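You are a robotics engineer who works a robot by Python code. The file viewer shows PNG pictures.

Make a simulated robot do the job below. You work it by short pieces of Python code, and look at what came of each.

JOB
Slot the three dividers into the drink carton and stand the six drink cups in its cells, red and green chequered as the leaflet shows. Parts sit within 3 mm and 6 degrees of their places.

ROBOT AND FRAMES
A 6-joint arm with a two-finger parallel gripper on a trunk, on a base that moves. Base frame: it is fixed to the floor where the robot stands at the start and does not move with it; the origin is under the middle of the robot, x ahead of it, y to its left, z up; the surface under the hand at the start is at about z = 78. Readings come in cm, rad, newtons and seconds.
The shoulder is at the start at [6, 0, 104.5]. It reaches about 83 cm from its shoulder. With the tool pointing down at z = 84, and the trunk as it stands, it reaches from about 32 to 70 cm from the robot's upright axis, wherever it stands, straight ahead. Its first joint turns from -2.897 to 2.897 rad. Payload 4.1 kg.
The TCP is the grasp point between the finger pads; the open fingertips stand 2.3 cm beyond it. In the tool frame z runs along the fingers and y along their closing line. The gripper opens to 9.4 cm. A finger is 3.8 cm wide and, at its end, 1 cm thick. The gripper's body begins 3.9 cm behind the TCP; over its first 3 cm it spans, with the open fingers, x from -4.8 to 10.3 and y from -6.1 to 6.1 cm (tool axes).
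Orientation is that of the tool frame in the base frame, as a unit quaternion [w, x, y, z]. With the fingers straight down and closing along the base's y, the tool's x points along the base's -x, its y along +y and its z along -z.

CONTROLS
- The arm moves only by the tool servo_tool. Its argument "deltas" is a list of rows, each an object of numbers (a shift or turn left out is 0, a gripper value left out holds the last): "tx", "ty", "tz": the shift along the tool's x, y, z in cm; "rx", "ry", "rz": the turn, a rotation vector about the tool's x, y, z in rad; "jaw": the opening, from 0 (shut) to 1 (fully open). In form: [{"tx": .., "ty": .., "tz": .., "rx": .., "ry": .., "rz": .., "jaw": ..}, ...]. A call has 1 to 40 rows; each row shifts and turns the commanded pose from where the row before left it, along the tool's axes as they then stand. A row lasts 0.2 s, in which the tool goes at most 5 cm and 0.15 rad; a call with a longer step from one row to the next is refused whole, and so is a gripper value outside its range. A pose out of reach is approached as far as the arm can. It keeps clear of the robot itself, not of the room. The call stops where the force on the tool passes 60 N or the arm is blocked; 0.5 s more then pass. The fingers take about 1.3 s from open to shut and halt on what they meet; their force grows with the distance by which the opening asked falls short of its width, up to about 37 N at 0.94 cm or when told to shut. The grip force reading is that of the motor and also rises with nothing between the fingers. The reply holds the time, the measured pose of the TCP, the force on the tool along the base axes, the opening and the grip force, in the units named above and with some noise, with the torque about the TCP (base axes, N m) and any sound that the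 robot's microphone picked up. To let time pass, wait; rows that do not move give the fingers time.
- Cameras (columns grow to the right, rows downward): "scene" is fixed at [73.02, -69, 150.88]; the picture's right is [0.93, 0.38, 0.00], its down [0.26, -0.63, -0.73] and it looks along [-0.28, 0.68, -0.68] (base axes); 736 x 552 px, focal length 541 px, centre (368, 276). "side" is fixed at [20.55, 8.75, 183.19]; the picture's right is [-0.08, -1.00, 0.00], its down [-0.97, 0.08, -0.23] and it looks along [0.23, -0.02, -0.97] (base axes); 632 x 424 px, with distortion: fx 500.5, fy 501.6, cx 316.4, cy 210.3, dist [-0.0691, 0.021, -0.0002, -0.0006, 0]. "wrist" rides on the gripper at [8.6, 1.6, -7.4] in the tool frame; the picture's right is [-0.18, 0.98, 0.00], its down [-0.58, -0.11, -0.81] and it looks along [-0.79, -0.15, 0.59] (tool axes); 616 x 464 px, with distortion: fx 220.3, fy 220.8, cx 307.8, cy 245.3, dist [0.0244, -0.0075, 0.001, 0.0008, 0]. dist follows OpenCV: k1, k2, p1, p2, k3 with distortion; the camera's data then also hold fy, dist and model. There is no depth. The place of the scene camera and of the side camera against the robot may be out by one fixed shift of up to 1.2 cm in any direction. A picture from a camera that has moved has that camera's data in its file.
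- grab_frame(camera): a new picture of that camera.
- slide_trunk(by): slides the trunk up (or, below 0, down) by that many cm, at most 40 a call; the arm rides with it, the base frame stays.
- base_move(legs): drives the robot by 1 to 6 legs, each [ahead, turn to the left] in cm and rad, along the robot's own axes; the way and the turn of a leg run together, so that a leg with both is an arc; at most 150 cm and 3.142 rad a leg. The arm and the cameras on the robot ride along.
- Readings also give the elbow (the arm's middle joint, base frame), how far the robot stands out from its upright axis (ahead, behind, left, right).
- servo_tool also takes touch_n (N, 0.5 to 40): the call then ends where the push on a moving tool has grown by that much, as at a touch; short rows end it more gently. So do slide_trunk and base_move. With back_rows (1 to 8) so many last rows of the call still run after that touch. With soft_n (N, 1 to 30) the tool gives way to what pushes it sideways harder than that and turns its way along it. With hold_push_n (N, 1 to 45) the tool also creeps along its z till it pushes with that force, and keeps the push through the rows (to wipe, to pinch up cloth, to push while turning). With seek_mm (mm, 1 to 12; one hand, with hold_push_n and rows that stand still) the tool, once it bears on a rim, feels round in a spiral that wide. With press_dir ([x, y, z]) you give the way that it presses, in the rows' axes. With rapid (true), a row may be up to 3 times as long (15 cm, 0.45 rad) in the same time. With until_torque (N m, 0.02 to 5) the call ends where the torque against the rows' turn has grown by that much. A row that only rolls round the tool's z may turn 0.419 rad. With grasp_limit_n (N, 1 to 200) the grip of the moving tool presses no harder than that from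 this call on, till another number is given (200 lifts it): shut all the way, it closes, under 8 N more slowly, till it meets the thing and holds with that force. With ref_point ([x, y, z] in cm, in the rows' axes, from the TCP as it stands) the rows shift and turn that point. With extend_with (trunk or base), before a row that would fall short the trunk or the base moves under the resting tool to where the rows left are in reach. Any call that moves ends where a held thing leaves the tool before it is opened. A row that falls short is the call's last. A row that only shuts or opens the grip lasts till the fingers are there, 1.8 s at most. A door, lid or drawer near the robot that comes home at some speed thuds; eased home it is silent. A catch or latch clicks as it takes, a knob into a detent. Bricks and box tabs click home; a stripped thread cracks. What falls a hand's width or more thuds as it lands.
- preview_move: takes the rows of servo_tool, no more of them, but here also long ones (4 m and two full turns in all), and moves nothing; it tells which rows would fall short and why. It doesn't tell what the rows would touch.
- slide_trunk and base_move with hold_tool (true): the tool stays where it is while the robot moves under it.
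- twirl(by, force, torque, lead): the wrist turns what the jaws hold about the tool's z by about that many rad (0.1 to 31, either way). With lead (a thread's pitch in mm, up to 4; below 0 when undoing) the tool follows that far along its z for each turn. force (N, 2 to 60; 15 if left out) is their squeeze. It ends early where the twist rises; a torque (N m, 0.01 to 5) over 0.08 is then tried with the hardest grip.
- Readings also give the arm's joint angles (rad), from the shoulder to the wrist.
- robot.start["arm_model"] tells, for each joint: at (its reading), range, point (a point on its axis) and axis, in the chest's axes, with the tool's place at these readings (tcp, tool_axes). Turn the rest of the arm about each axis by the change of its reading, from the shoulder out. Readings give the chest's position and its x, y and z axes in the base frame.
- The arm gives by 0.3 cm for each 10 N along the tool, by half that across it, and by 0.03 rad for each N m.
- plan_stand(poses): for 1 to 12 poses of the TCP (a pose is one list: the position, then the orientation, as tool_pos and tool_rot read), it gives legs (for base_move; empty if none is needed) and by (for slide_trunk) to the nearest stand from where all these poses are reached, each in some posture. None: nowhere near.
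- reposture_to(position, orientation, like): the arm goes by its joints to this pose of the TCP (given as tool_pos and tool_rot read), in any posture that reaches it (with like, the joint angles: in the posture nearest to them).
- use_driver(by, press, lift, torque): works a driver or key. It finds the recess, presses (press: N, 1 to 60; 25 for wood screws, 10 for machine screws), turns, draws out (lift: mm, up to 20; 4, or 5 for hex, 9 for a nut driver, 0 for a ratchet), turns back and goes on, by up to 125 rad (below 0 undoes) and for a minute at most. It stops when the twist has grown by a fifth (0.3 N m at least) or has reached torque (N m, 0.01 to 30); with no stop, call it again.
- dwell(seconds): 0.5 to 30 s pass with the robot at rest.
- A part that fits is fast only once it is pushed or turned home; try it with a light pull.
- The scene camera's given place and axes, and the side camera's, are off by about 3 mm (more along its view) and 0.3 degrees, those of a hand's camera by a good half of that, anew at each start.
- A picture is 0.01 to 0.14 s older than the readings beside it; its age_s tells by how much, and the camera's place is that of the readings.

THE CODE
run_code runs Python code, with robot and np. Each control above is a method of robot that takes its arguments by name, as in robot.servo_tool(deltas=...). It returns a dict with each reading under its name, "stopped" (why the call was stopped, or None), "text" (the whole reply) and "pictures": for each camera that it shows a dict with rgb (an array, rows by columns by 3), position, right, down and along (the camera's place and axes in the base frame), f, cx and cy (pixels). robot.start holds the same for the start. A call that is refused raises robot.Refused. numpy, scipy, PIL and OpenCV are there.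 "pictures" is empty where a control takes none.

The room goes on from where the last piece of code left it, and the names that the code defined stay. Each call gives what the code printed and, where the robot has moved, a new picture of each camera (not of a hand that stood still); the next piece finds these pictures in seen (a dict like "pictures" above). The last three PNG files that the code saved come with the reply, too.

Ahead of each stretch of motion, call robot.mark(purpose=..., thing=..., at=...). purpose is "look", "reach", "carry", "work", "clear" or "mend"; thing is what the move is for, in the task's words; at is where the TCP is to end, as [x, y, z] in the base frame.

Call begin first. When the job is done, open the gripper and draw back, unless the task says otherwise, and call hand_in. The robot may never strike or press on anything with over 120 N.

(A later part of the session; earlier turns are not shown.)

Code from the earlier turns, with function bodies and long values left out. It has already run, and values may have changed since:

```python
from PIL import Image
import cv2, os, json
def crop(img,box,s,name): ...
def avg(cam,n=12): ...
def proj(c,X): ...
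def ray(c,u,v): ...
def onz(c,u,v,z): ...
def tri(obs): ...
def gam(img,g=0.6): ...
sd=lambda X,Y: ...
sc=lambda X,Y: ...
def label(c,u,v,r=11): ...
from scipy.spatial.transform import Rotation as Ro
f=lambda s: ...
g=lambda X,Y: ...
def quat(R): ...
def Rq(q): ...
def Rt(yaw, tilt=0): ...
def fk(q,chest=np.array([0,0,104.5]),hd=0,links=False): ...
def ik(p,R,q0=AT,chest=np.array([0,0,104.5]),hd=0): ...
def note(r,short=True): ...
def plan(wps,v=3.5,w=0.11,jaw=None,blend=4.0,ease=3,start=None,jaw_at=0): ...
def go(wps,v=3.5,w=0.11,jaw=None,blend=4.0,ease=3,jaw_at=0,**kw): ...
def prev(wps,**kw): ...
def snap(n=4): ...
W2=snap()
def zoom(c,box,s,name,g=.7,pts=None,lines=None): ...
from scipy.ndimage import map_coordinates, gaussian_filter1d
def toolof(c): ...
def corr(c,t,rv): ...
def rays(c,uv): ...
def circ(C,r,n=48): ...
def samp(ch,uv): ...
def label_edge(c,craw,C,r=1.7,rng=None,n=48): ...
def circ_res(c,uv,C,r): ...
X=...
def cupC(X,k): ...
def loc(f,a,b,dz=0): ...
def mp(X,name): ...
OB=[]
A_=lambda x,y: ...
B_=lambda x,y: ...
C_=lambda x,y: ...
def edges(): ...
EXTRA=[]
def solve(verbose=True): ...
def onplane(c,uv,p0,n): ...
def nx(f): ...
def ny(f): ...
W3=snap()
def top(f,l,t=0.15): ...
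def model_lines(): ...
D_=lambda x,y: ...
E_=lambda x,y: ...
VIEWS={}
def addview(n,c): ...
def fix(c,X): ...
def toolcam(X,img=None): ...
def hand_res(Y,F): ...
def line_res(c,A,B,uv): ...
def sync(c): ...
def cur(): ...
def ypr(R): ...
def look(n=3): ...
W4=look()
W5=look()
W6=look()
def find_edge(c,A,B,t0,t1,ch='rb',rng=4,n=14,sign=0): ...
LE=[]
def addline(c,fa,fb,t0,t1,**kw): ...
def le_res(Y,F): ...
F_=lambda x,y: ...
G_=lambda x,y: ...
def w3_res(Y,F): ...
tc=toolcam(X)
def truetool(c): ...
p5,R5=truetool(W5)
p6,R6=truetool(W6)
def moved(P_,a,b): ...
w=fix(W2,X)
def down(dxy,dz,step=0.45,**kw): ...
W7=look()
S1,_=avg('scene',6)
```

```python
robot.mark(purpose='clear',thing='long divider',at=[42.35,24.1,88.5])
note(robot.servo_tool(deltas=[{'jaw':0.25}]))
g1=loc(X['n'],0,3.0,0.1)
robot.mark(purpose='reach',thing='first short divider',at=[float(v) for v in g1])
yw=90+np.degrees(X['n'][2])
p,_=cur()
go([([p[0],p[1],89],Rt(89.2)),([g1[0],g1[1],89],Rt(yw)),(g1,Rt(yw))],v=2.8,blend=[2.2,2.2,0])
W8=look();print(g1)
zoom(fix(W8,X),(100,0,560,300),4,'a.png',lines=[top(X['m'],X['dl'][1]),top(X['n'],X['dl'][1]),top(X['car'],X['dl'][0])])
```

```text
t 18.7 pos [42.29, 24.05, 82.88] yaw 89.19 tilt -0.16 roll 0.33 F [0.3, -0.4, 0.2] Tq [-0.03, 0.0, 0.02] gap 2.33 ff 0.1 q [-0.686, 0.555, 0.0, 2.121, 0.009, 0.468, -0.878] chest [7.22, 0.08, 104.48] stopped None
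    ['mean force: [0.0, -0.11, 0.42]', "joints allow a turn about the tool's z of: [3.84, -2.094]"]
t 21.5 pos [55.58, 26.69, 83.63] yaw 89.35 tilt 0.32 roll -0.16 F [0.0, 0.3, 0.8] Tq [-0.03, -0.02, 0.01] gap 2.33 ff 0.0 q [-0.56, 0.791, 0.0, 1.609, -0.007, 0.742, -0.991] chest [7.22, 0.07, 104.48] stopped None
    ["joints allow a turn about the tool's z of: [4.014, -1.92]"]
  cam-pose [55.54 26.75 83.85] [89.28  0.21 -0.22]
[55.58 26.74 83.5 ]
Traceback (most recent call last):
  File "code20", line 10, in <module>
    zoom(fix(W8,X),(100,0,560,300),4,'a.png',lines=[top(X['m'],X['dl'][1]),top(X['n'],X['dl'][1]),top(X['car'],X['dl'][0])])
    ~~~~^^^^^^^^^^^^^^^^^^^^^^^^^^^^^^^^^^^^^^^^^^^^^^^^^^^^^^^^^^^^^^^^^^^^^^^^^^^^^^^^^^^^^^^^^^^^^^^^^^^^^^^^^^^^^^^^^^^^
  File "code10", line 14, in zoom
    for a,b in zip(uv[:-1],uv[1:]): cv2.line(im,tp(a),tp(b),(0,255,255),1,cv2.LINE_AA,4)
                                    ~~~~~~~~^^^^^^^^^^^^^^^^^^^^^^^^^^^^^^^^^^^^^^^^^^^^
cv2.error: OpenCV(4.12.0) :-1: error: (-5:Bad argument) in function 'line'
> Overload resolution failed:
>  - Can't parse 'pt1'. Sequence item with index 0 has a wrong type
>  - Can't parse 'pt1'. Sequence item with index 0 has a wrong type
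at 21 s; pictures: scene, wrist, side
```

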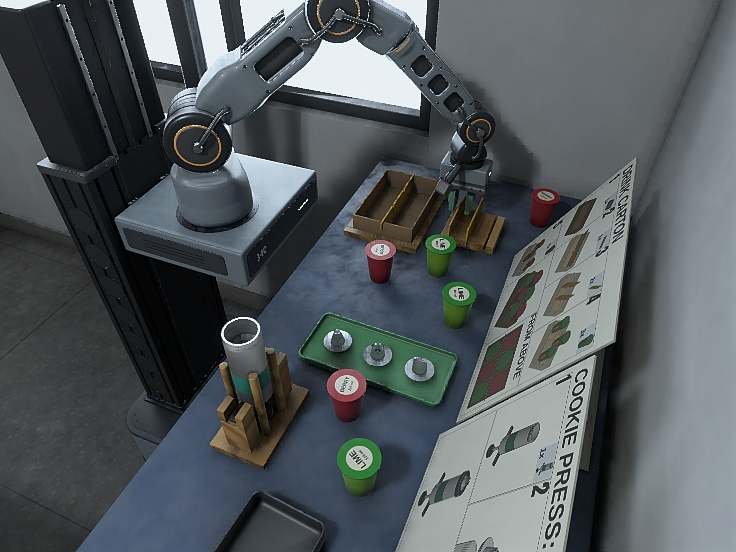

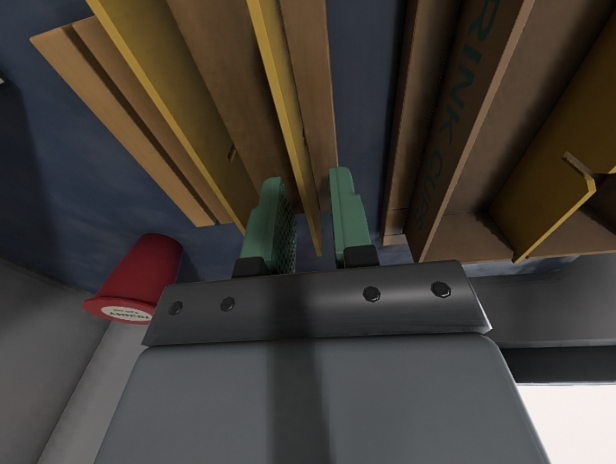

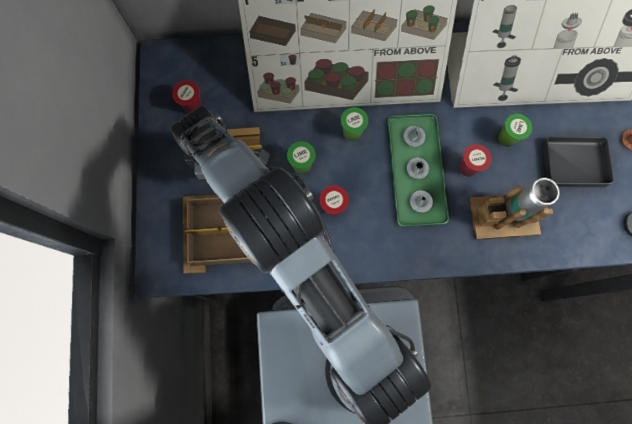

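```python
def zoom(c,box,s,name,g=.7,pts=None,lines=None):
    im=np.clip(255*(c['fl']/255.)**g,0,255).astype(np.uint8)
    im=Image.fromarray(im).crop(box); im=np.array(im.resize((im.width*s,im.height*s),Image.BICUBIC))
    def tp(uv): return (int(round(((uv[0]-box[0])*s-.5)*16)),int(round(((uv[1]-box[1])*s-.5)*16)))
    def ok(Q):
        d=Q-c['position']; return (d@c['along'])/np.linalg.norm(d,axis=1)>0.42
    if pts is not None:
        Q=np.array(pts,float)
        for uv in proj(c,Q)[ok(Q)]: cv2.circle(im,tp(uv),3*16,(255,0,255),1,cv2.LINE_AA,4)
    if lines is not None:
        for L in lines:
            L=np.array(L,float); Q=np.concatenate([np.linspace(L[i],L[i+1],25 if len(L)<10 else 2) for i in range(len(L)-1)]); uv=proj(c,Q); o=ok(Q)
            for i in range(len(Q)-1):
                if o[i] and o[i+1]: cv2.line(im,tp(uv[i]),tp(uv[i+1]),(0,255,255),1,cv2.LINE_AA,4)
    Image.fromarray(im).save(name)
zoom(fix(W8,X),(150,0,616,300),4,'a.png',lines=[top(X['m'],X['dl'][1]),top(X['n'],X['dl'][1]),top(X['car'],X['dl'][0])])
```

```text
at 21 s; pictures: a.png
```

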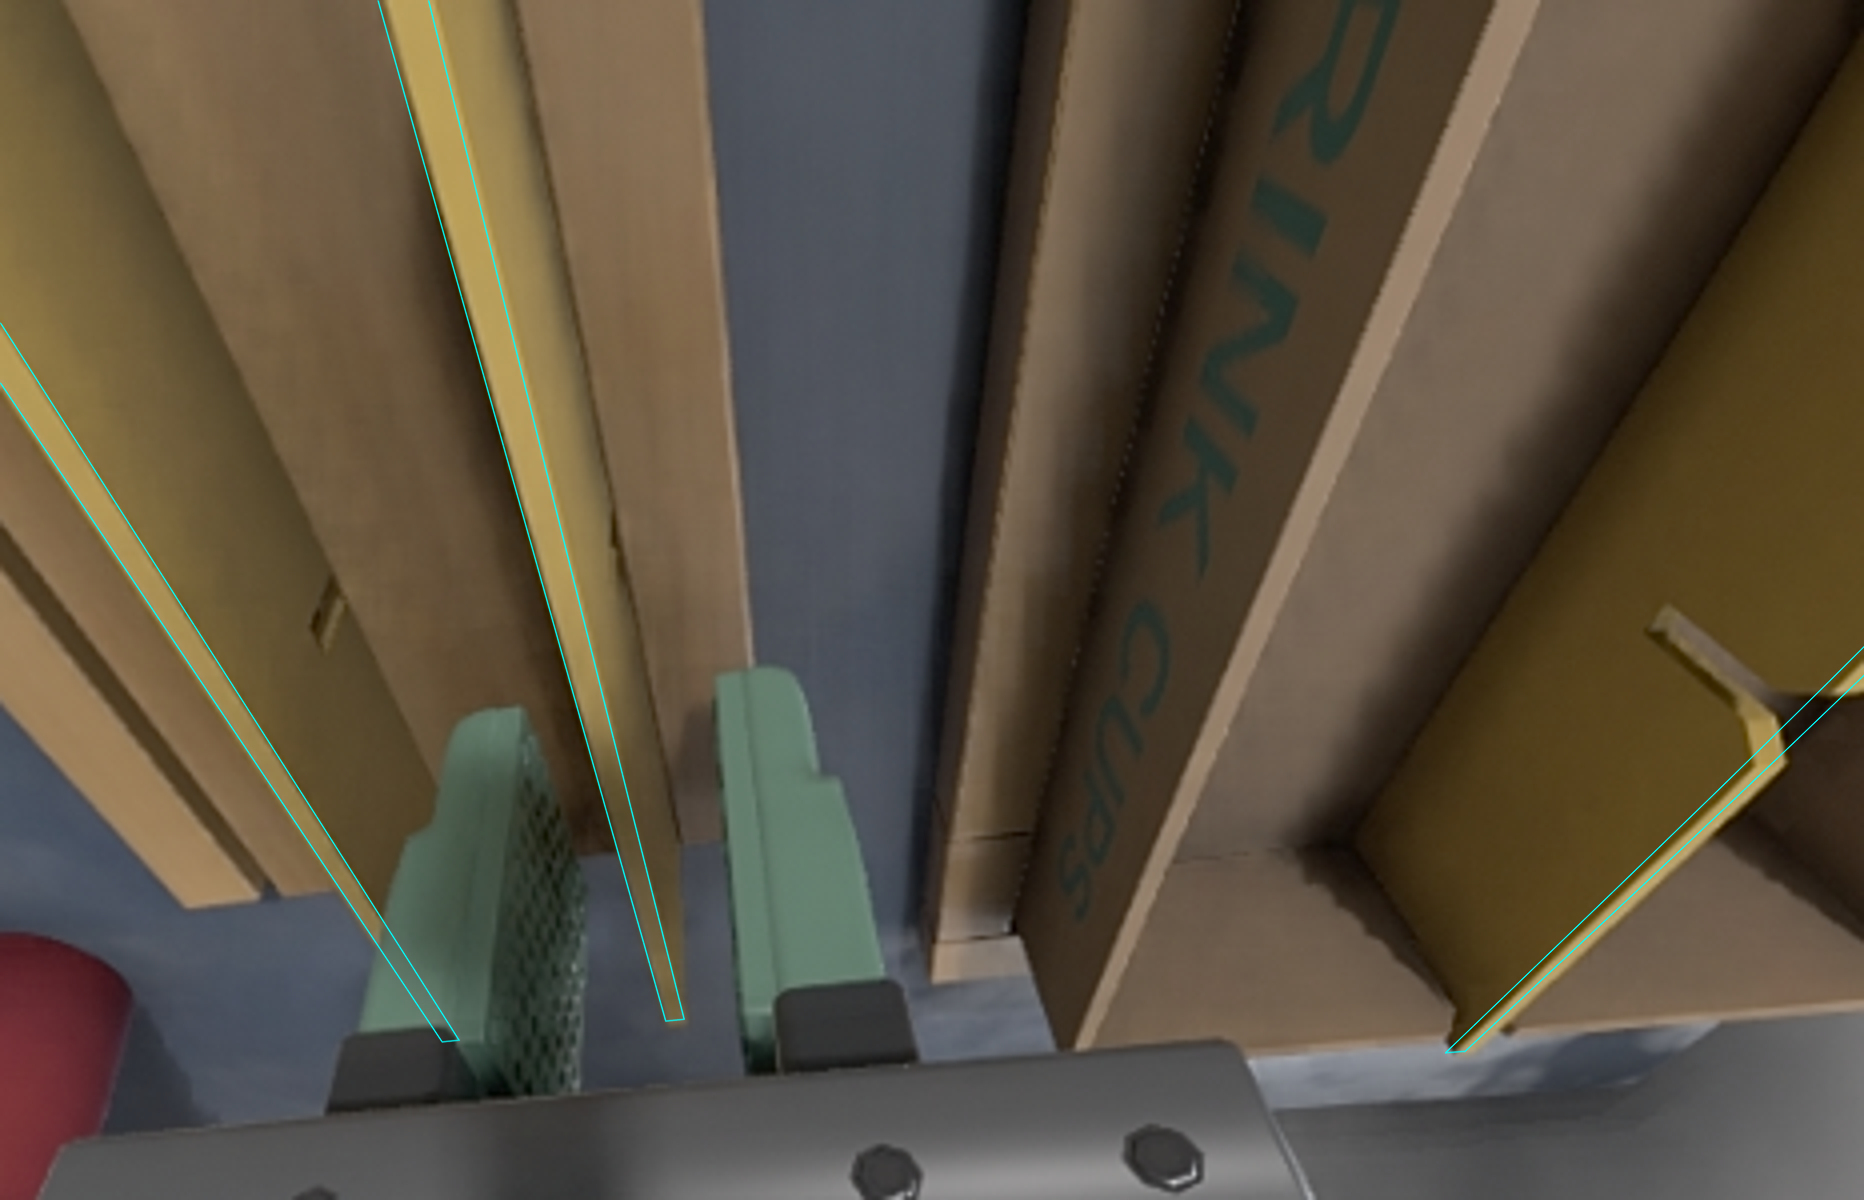

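```python
r=note(robot.servo_tool(deltas=[{'jaw':0.0},{}],grasp_limit_n=25))
W9=look()
assert 0.1<r['finger_gap']<0.4
tg=loc(X['car'],3.0,X['sp'][0],0)
robot.mark(purpose='carry',thing='first short divider',at=[float(tg[0]),float(tg[1]),83.2])
p,R=cur(); yw=np.degrees(X['car'][2])
go([([p[0],p[1],89.8],R),([tg[0],tg[1],90.3],Rt(yw)),([tg[0],tg[1],88.6],Rt(yw))],v=2.8,w=0.13,blend=[1.2,1.5,0])
W10=look();print(tg)
def cartlines(): return [[mp(X,k) for k in('c_fr','c_fl','c_nl','c_nr','c_fr')],[mp(X,k) for k in('i_fr','i_fl','i_nl','i_nr','i_fr')],top(X['car'],X['dl'][0])]
zoom(fix(W10,X),(60,0,520,300),4,'a.png',lines=cartlines())
zoom(fix(W9,X),(150,0,616,300),4,'b.png',lines=[top(X['m'],X['dl'][1]),top(X['n'],X['dl'][1]),top(X['car'],X['dl'][0])])
S1,_=avg('scene',6)
zoom(S1,(335,130,475,260),9,'c.png',g=.6)
```

```text
t 23.3 pos [55.54, 26.7, 83.76] yaw 89.35 tilt 0.40 roll -0.25 F [0.2, -0.7, 0.5] Tq [-0.02, -0.04, 0.01] gap 0.24 ff 22.7 q [-0.562, 0.789, 0.0, 1.613, -0.009, 0.738, -0.988] chest [7.22, 0.08, 104.48] stopped None
    ['mean force: [0.16, -0.01, -0.05]', "joints allow a turn about the tool's z of: [4.014, -1.92]"]
  cam-pose [55.55 26.83 83.78] [89.32  0.17 -0.27]
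t 27.3 pos [45.32, 26.96, 88.48] yaw -0.34 tilt 0.12 roll 0.23 F [-1.0, -0.9, 0.8] Tq [0.0, 0.01, -0.02] gap 0.24 ff 22.7 q [-0.691, 0.497, 0.0, 1.969, 0.003, 0.672, 0.698] chest [7.22, 0.08, 104.48] stopped None
    ["joints allow a turn about the tool's z of: [2.269, -3.665]"]
  cam-pose [45.37 26.92 88.52] [-0.48  0.03  0.06]
[45.36 27.07 82.89]
at 27 s; pictures: scene, wrist, side, a.png, b.png, c.png
```

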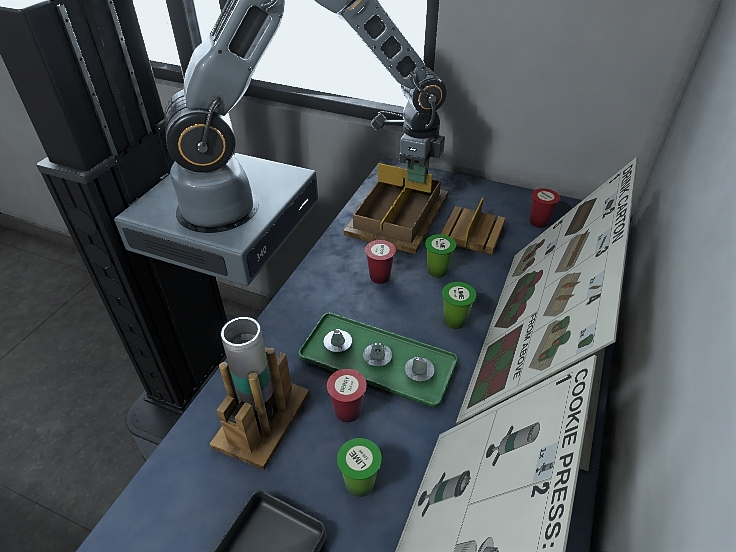

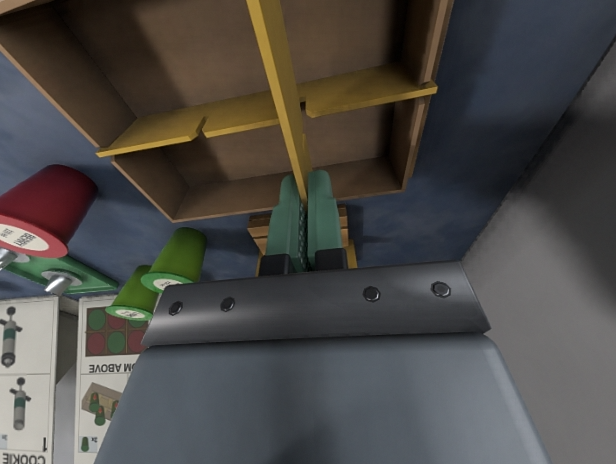

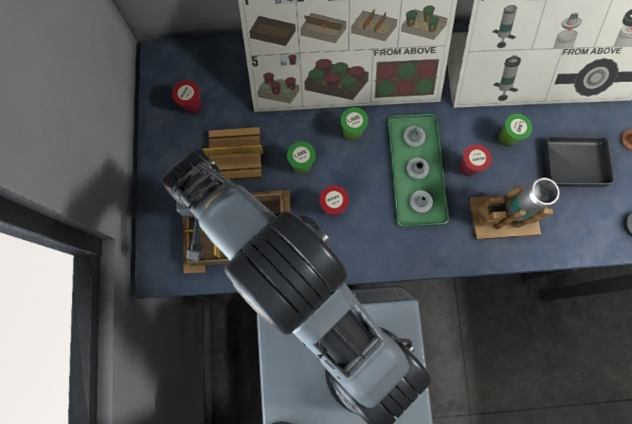

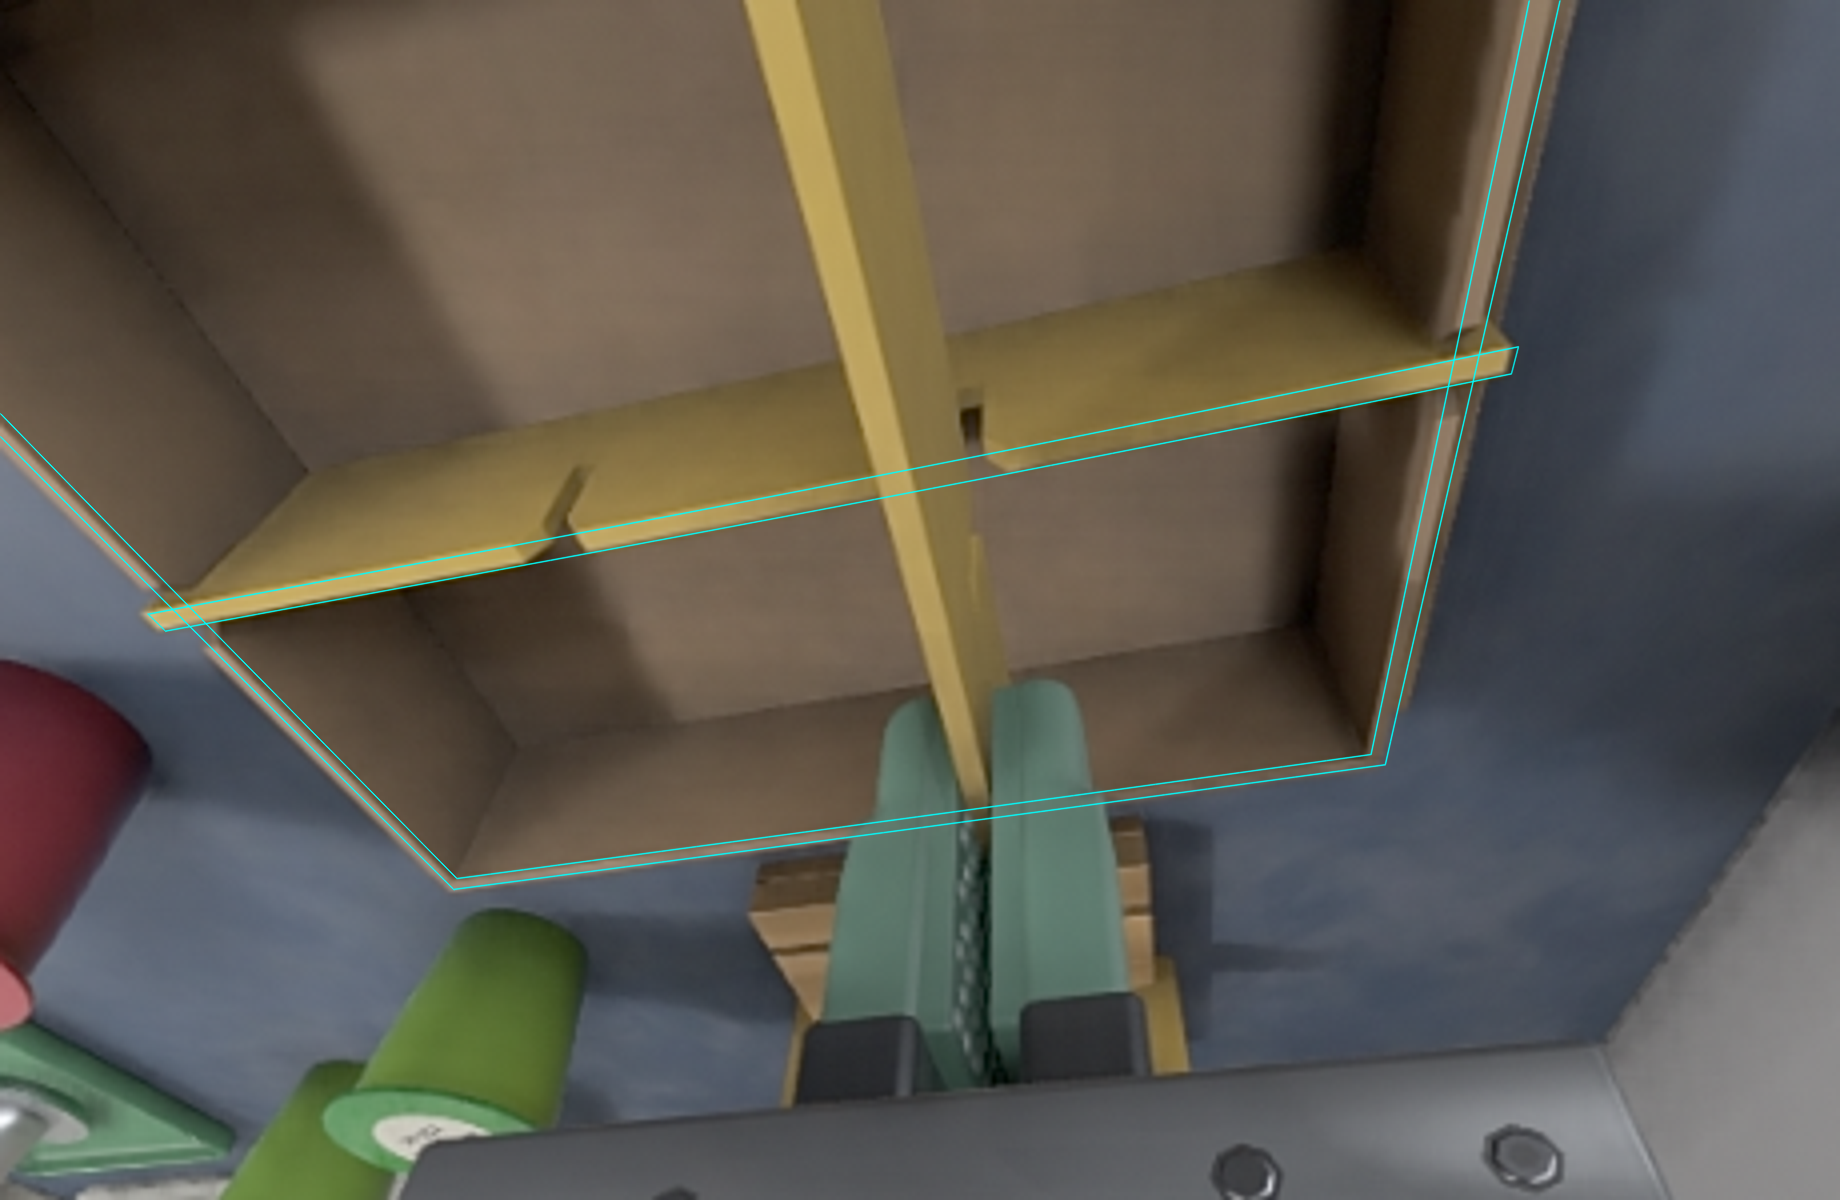

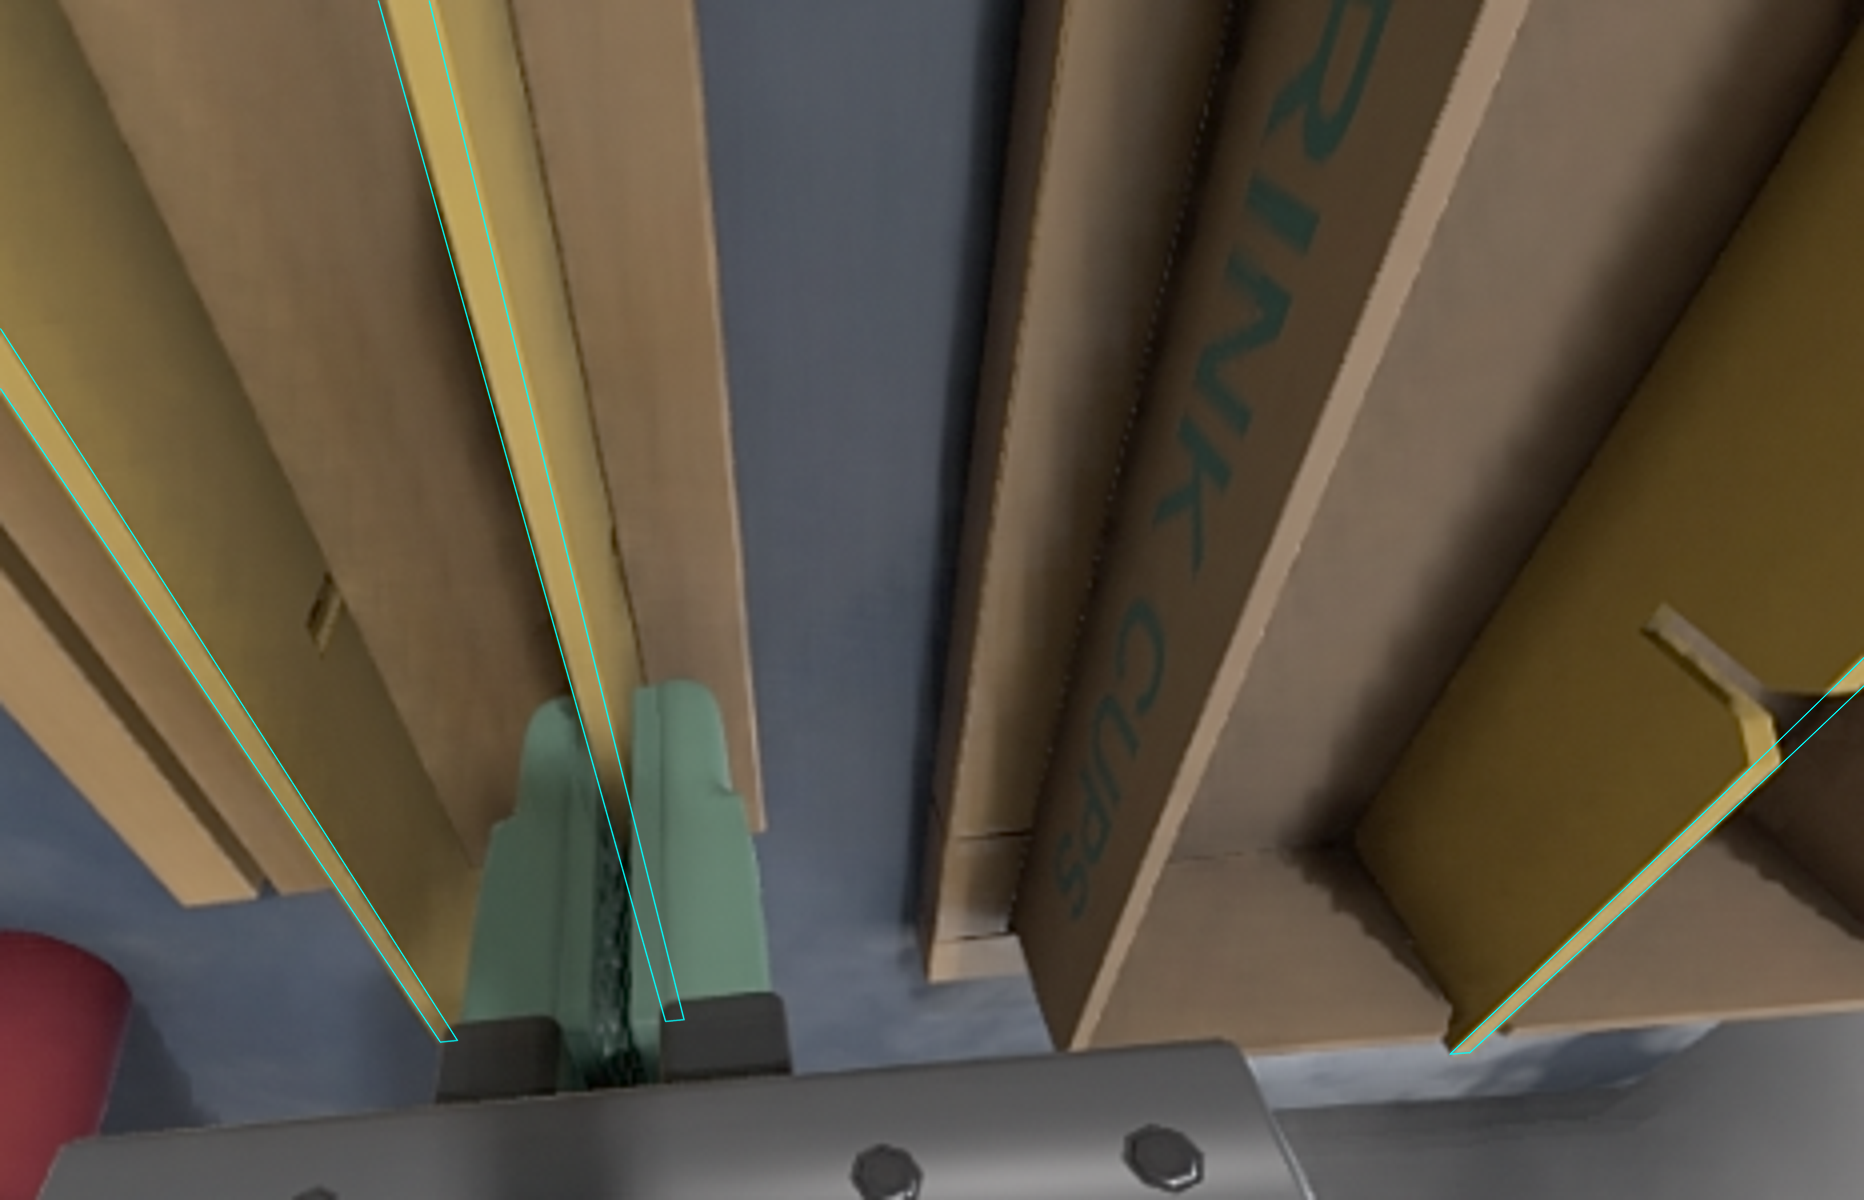

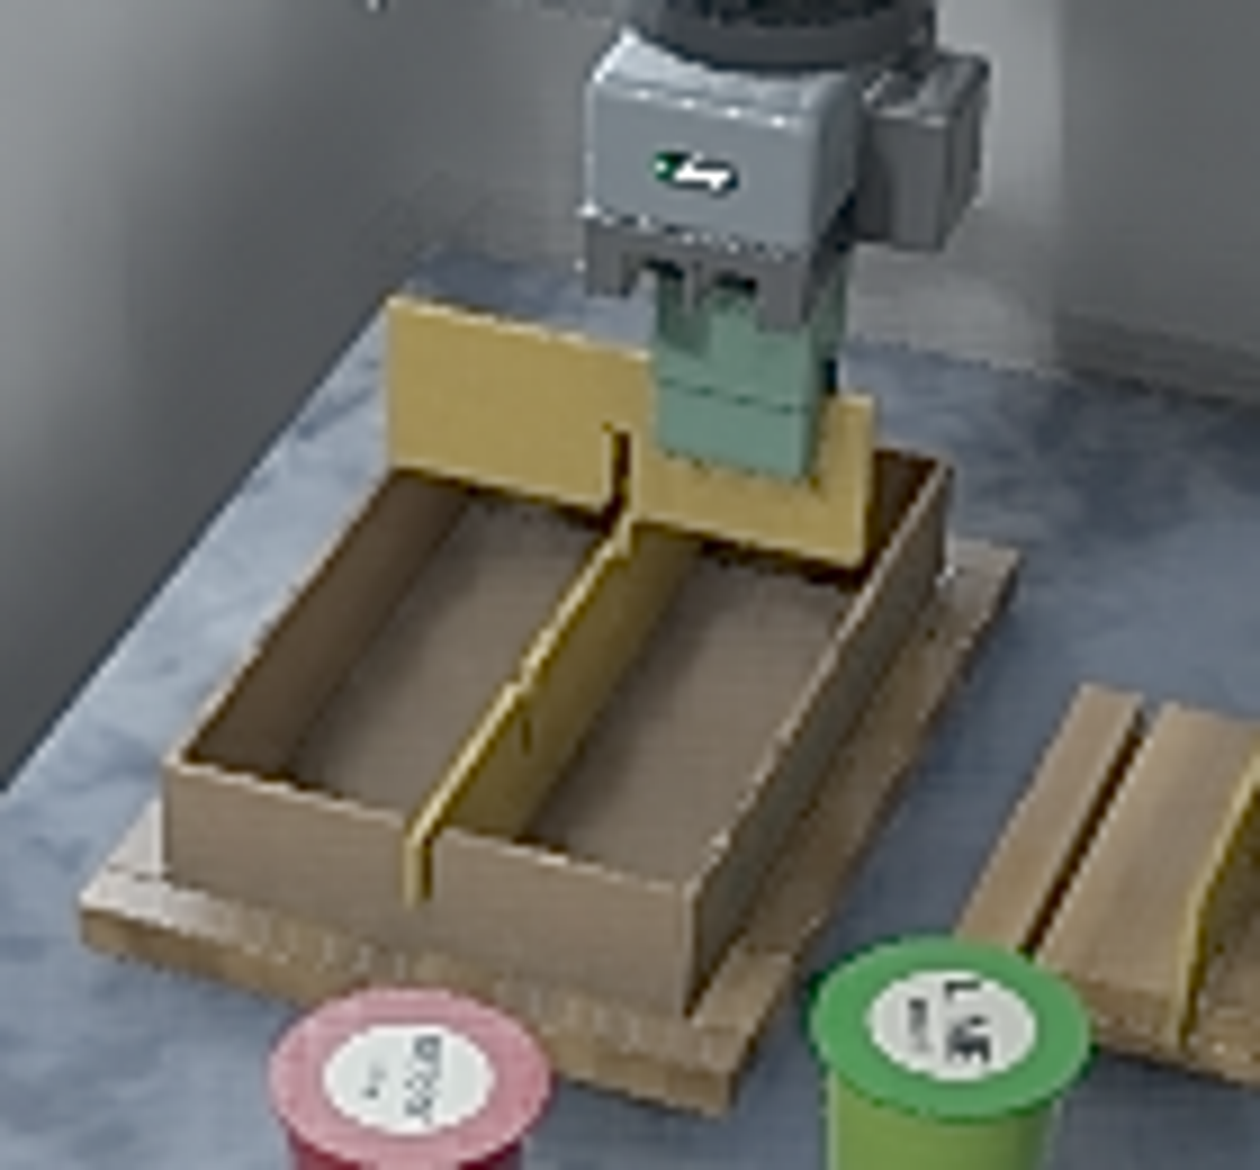

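```python
addview('W8',W8);addview('W9',W9);addview('W10',W10)
H_=lambda x,y:(60+x/4,y/4)
addline(W10,'c_fl','c_fr',.02,.22,n=8,rng=3);addline(W10,'c_fl','c_fr',.55,.97,n=10,rng=3);addline(W10,'c_fr','c_nr',.03,.42,n=8,rng=3);addline(W10,'c_fr','c_nr',.56,.72,n=6,rng=3)
addline(W10,'i_fl','i_nl',.58,.9,n=8,rng=3,ch='l')
for W in (W8,W9):
    addline(W,'i_fr','i_fl',.45,.9,ch='l',rng=2,n=8);addline(W,'c_fr','c_fl',.45,.9,ch='l',rng=2,n=8);addline(W,'c_fl','c_nl',.2,.42,rng=3,n=6);addline(W,'c_fl','c_nl',.58,.8,rng=3,n=6)
    addline(W,lambda Y:loc(Y['m'],.15,-6),lambda Y:loc(Y['m'],.15,6),.3,.7,ch='rb',rng=3,n=8)
addline(W8,lambda Y:loc(Y['n'],.15,-6),lambda Y:loc(Y['n'],.15,6),.2,.6,ch='rb',rng=3,n=8)
OB.append((W8,'n_l',D_(676,1025),0.4))
solve(False)
for k in('wt','wr','car','cdim','m','n','dl','sp','W8t','W9t','W10t'):print(k,np.round(X[k],4).tolist())
t9=truetool(W9);t10=truetool(W10)
print(t9[0],ypr(t9[1]),t10[0],ypr(t10[1]))
def incar(P_):
    d=np.array(P_)-loc(X['car'],0,0); return np.array([d@nx(X['car']),d@ny(X['car']),d[2]])
ends=[moved(mp(X,k),t9,t10) for k in('n_r','n_l')]; bots=[moved(mp(X,k)-[0,0,4.45],t9,t10) for k in('n_r','n_l')]
print([incar(e) for e in ends+bots],'inner half',X['cdim'][1]/2-X['cdim'][2])
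zoom(fix(S1,X),(370,155,445,205),20,'c.png',g=.6,lines=[[ends[0],ends[1],bots[1],bots[0],ends[0]]]+cartlines()[:2])
print(incar(onplane(fix(W10,X),H_(553,556),loc(X['car'],.15,0),nx(X['car']))),incar(onplane(fix(W10,X),H_(1010,470),loc(X['car'],.15,0),nx(X['car']))))
```

```text
8 [-0.5 -0.4 -0.5 -0.5 -0.6 -0.6 -0.6 -0.5]
10 [-0.6 -0.6 -0.6 -0.5 -0.5 -0.5 -0.5 -0.4 -0.4 -0.5]
8 [-1.  -1.2 -1.2 -1.2 -1.2 -1.2 -1.2 -1.2]
6 [-1.2 -1.1 -1.2 -1.2 -1.2 -1.2]
4 [-0.9 -0.8 -0.9 -0.9]
8 [-0.2 -0.1 -0.1 -0.1 -0.1 -0.1 -0.2 -0.2]
8 [-0.4 -0.5 -0.4 -0.4 -0.4 -0.5 -0.5 -0.4]
6 [-2.4  0.6  0.6  0.5  0.5  0.4]
6 [0.5 0.5 0.5 0.4 0.3 0.5]
8 [0.5 0.5 0.5 0.5 0.5 0.5 0.6 0.6]
8 [1.2 1.3 1.4 1.4 1.5 1.3 1.3 1.1]
8 [1.3 1.3 1.4 1.3 1.1 1.1 0.9 0.9]
6 [-2.4  0.1  0.1  0.2  0.1  0. ]
6 [0.1 0.2 0.1 0.1 0.  0.1]
8 [0.5 0.6 0.5 0.5 0.4 0.5 0.5 0.6]
8 [-0.5 -0.4 -0.3 -0.4 -0.4 -0.2 -0.1 -0.2]
wt [0.0205, -0.1307, -0.0474]
wr [-0.0002, -0.003, -0.003]
car [42.3247, 23.8792, -0.0129, 82.919]
cdim [19.4915, 13.0225, 0.2941]
m [59.3472, 23.6999, -0.0125, 83.3967]
n [55.5344, 23.7448, -0.0107, 83.4103]
dl [20.4139, 12.3192]
sp [3.2092, 0.4875]
W8t [0.0112, -0.0221, -0.0305]
W9t [-0.0495, -0.0262, 0.0403]
W10t [0.0145, 0.0512, -0.0388]
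[55.49 26.8  83.82] [89.36  0.17 -0.28] [45.39 26.97 88.48] [-0.47  0.03  0.11]
[array([-6.19,  3.02,  5.13]), array([6.13, 3.08, 5.16]), array([-6.18,  3.04,  0.68]), array([6.14, 3.11, 0.71])] inner half 6.217127931361286
[ 0.15 -3.33 -0.21] [ 0.15  3.76 -0.19]
at 27 s; pictures: c.png
```

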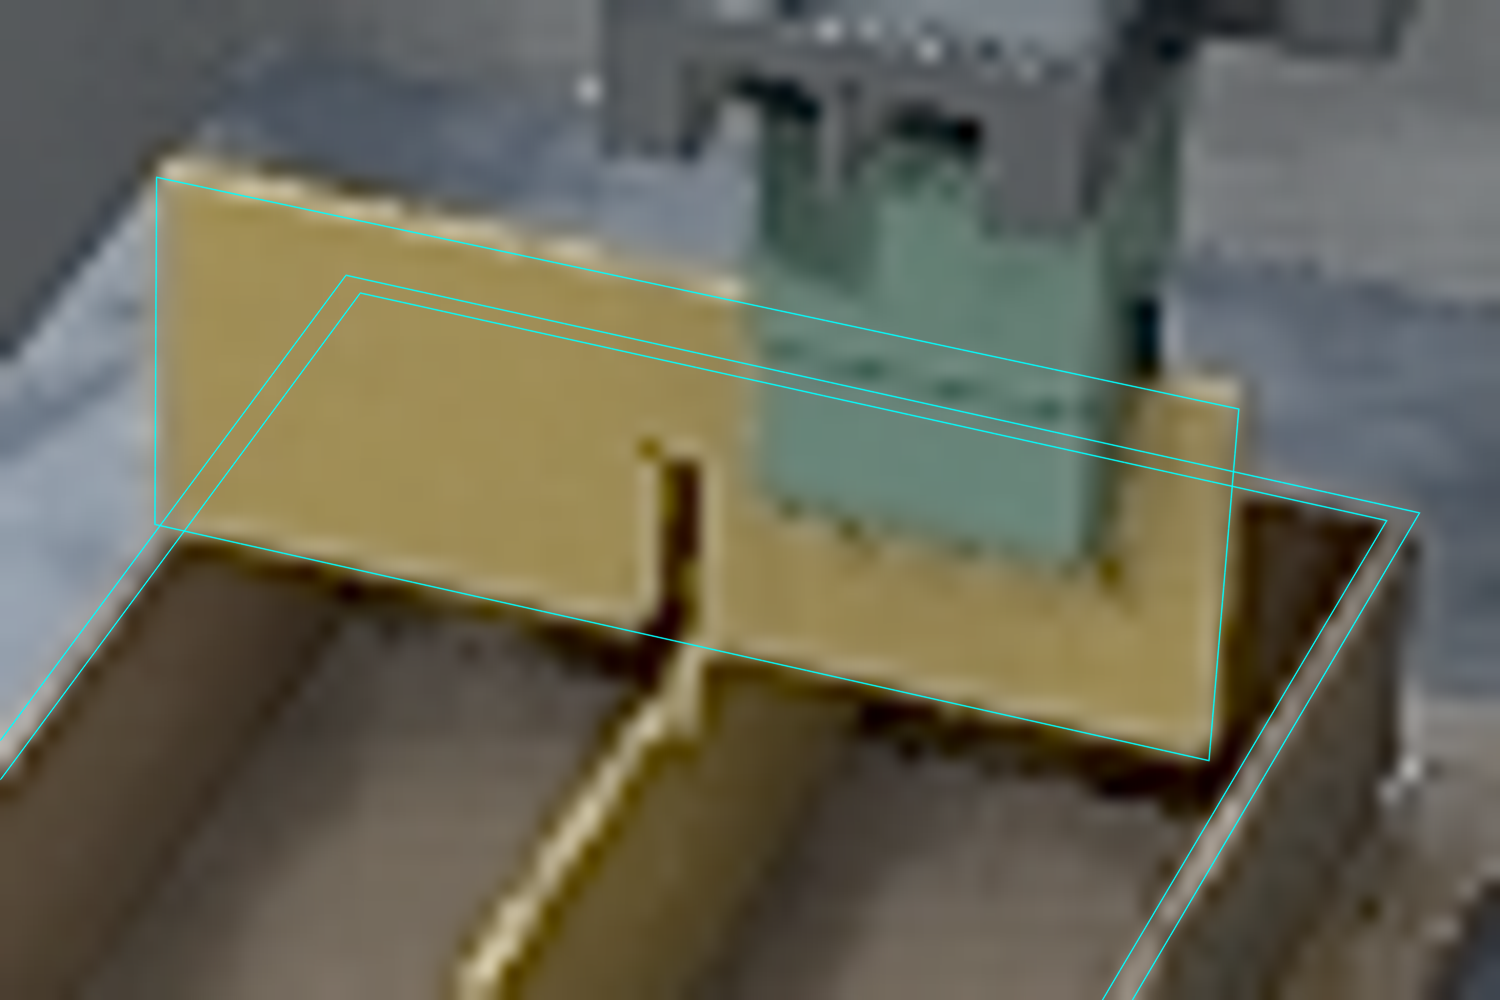

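```python
def down(dxy,dz,step=0.45,dyaw=0,**kw):
    p,R=cur(); n=max(1,int(np.ceil(dz/step))); rows=[]
    for i in range(n):
        d=np.array([0,0,-dz/n]); rv=np.zeros(3)
        if i==0: d[:2]+=dxy; rv=R.T@np.array([0,0,np.radians(dyaw)])
        rows.append(dict(zip(('tx','ty','tz','rx','ry','rz'),[float(x) for x in np.r_[R.T@d,rv]])))
        R=R@Ro.from_rotvec(rv).as_matrix()
    return note(robot.servo_tool(deltas=rows,**kw))
r=down([0.02,0.12],5.6,step=0.4,dyaw=-0.25,touch_n=4)
W11=look()
zoom(fix(W11,X),(60,0,520,300),4,'a.png')
S1,_=avg('scene',6)
zoom(S1,(335,130,475,260),9,'c.png',g=.6)
```

```text
t 29.7 pos [45.55, 27.1, 85.51] yaw -0.92 tilt 0.00 roll 0.11 F [-0.1, -1.1, -0.2] Tq [0.02, -0.01, 0.03] gap 0.24 ff 22.6 q [-0.695, 0.576, 0.0, 1.958, 0.003, 0.606, 0.709] chest [7.22, 0.09, 104.48] stopped stopped in row 10: the force on the tool changed by as much as was asked; the commanded pose now lies on the row's line, as far along as the tool got
    ["joints allow a turn about the tool's z of: [2.269, -3.665]", "stopped in row 10: the force on the tool changed by as much as was asked; the commanded pose now lies on the row's line, as far along as the tool got"]
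  cam-pose [45.67 27.2  85.39] [-0.96 -0.06  0.12]
at 30 s; pictures: scene, wrist, side, a.png, c.png
```

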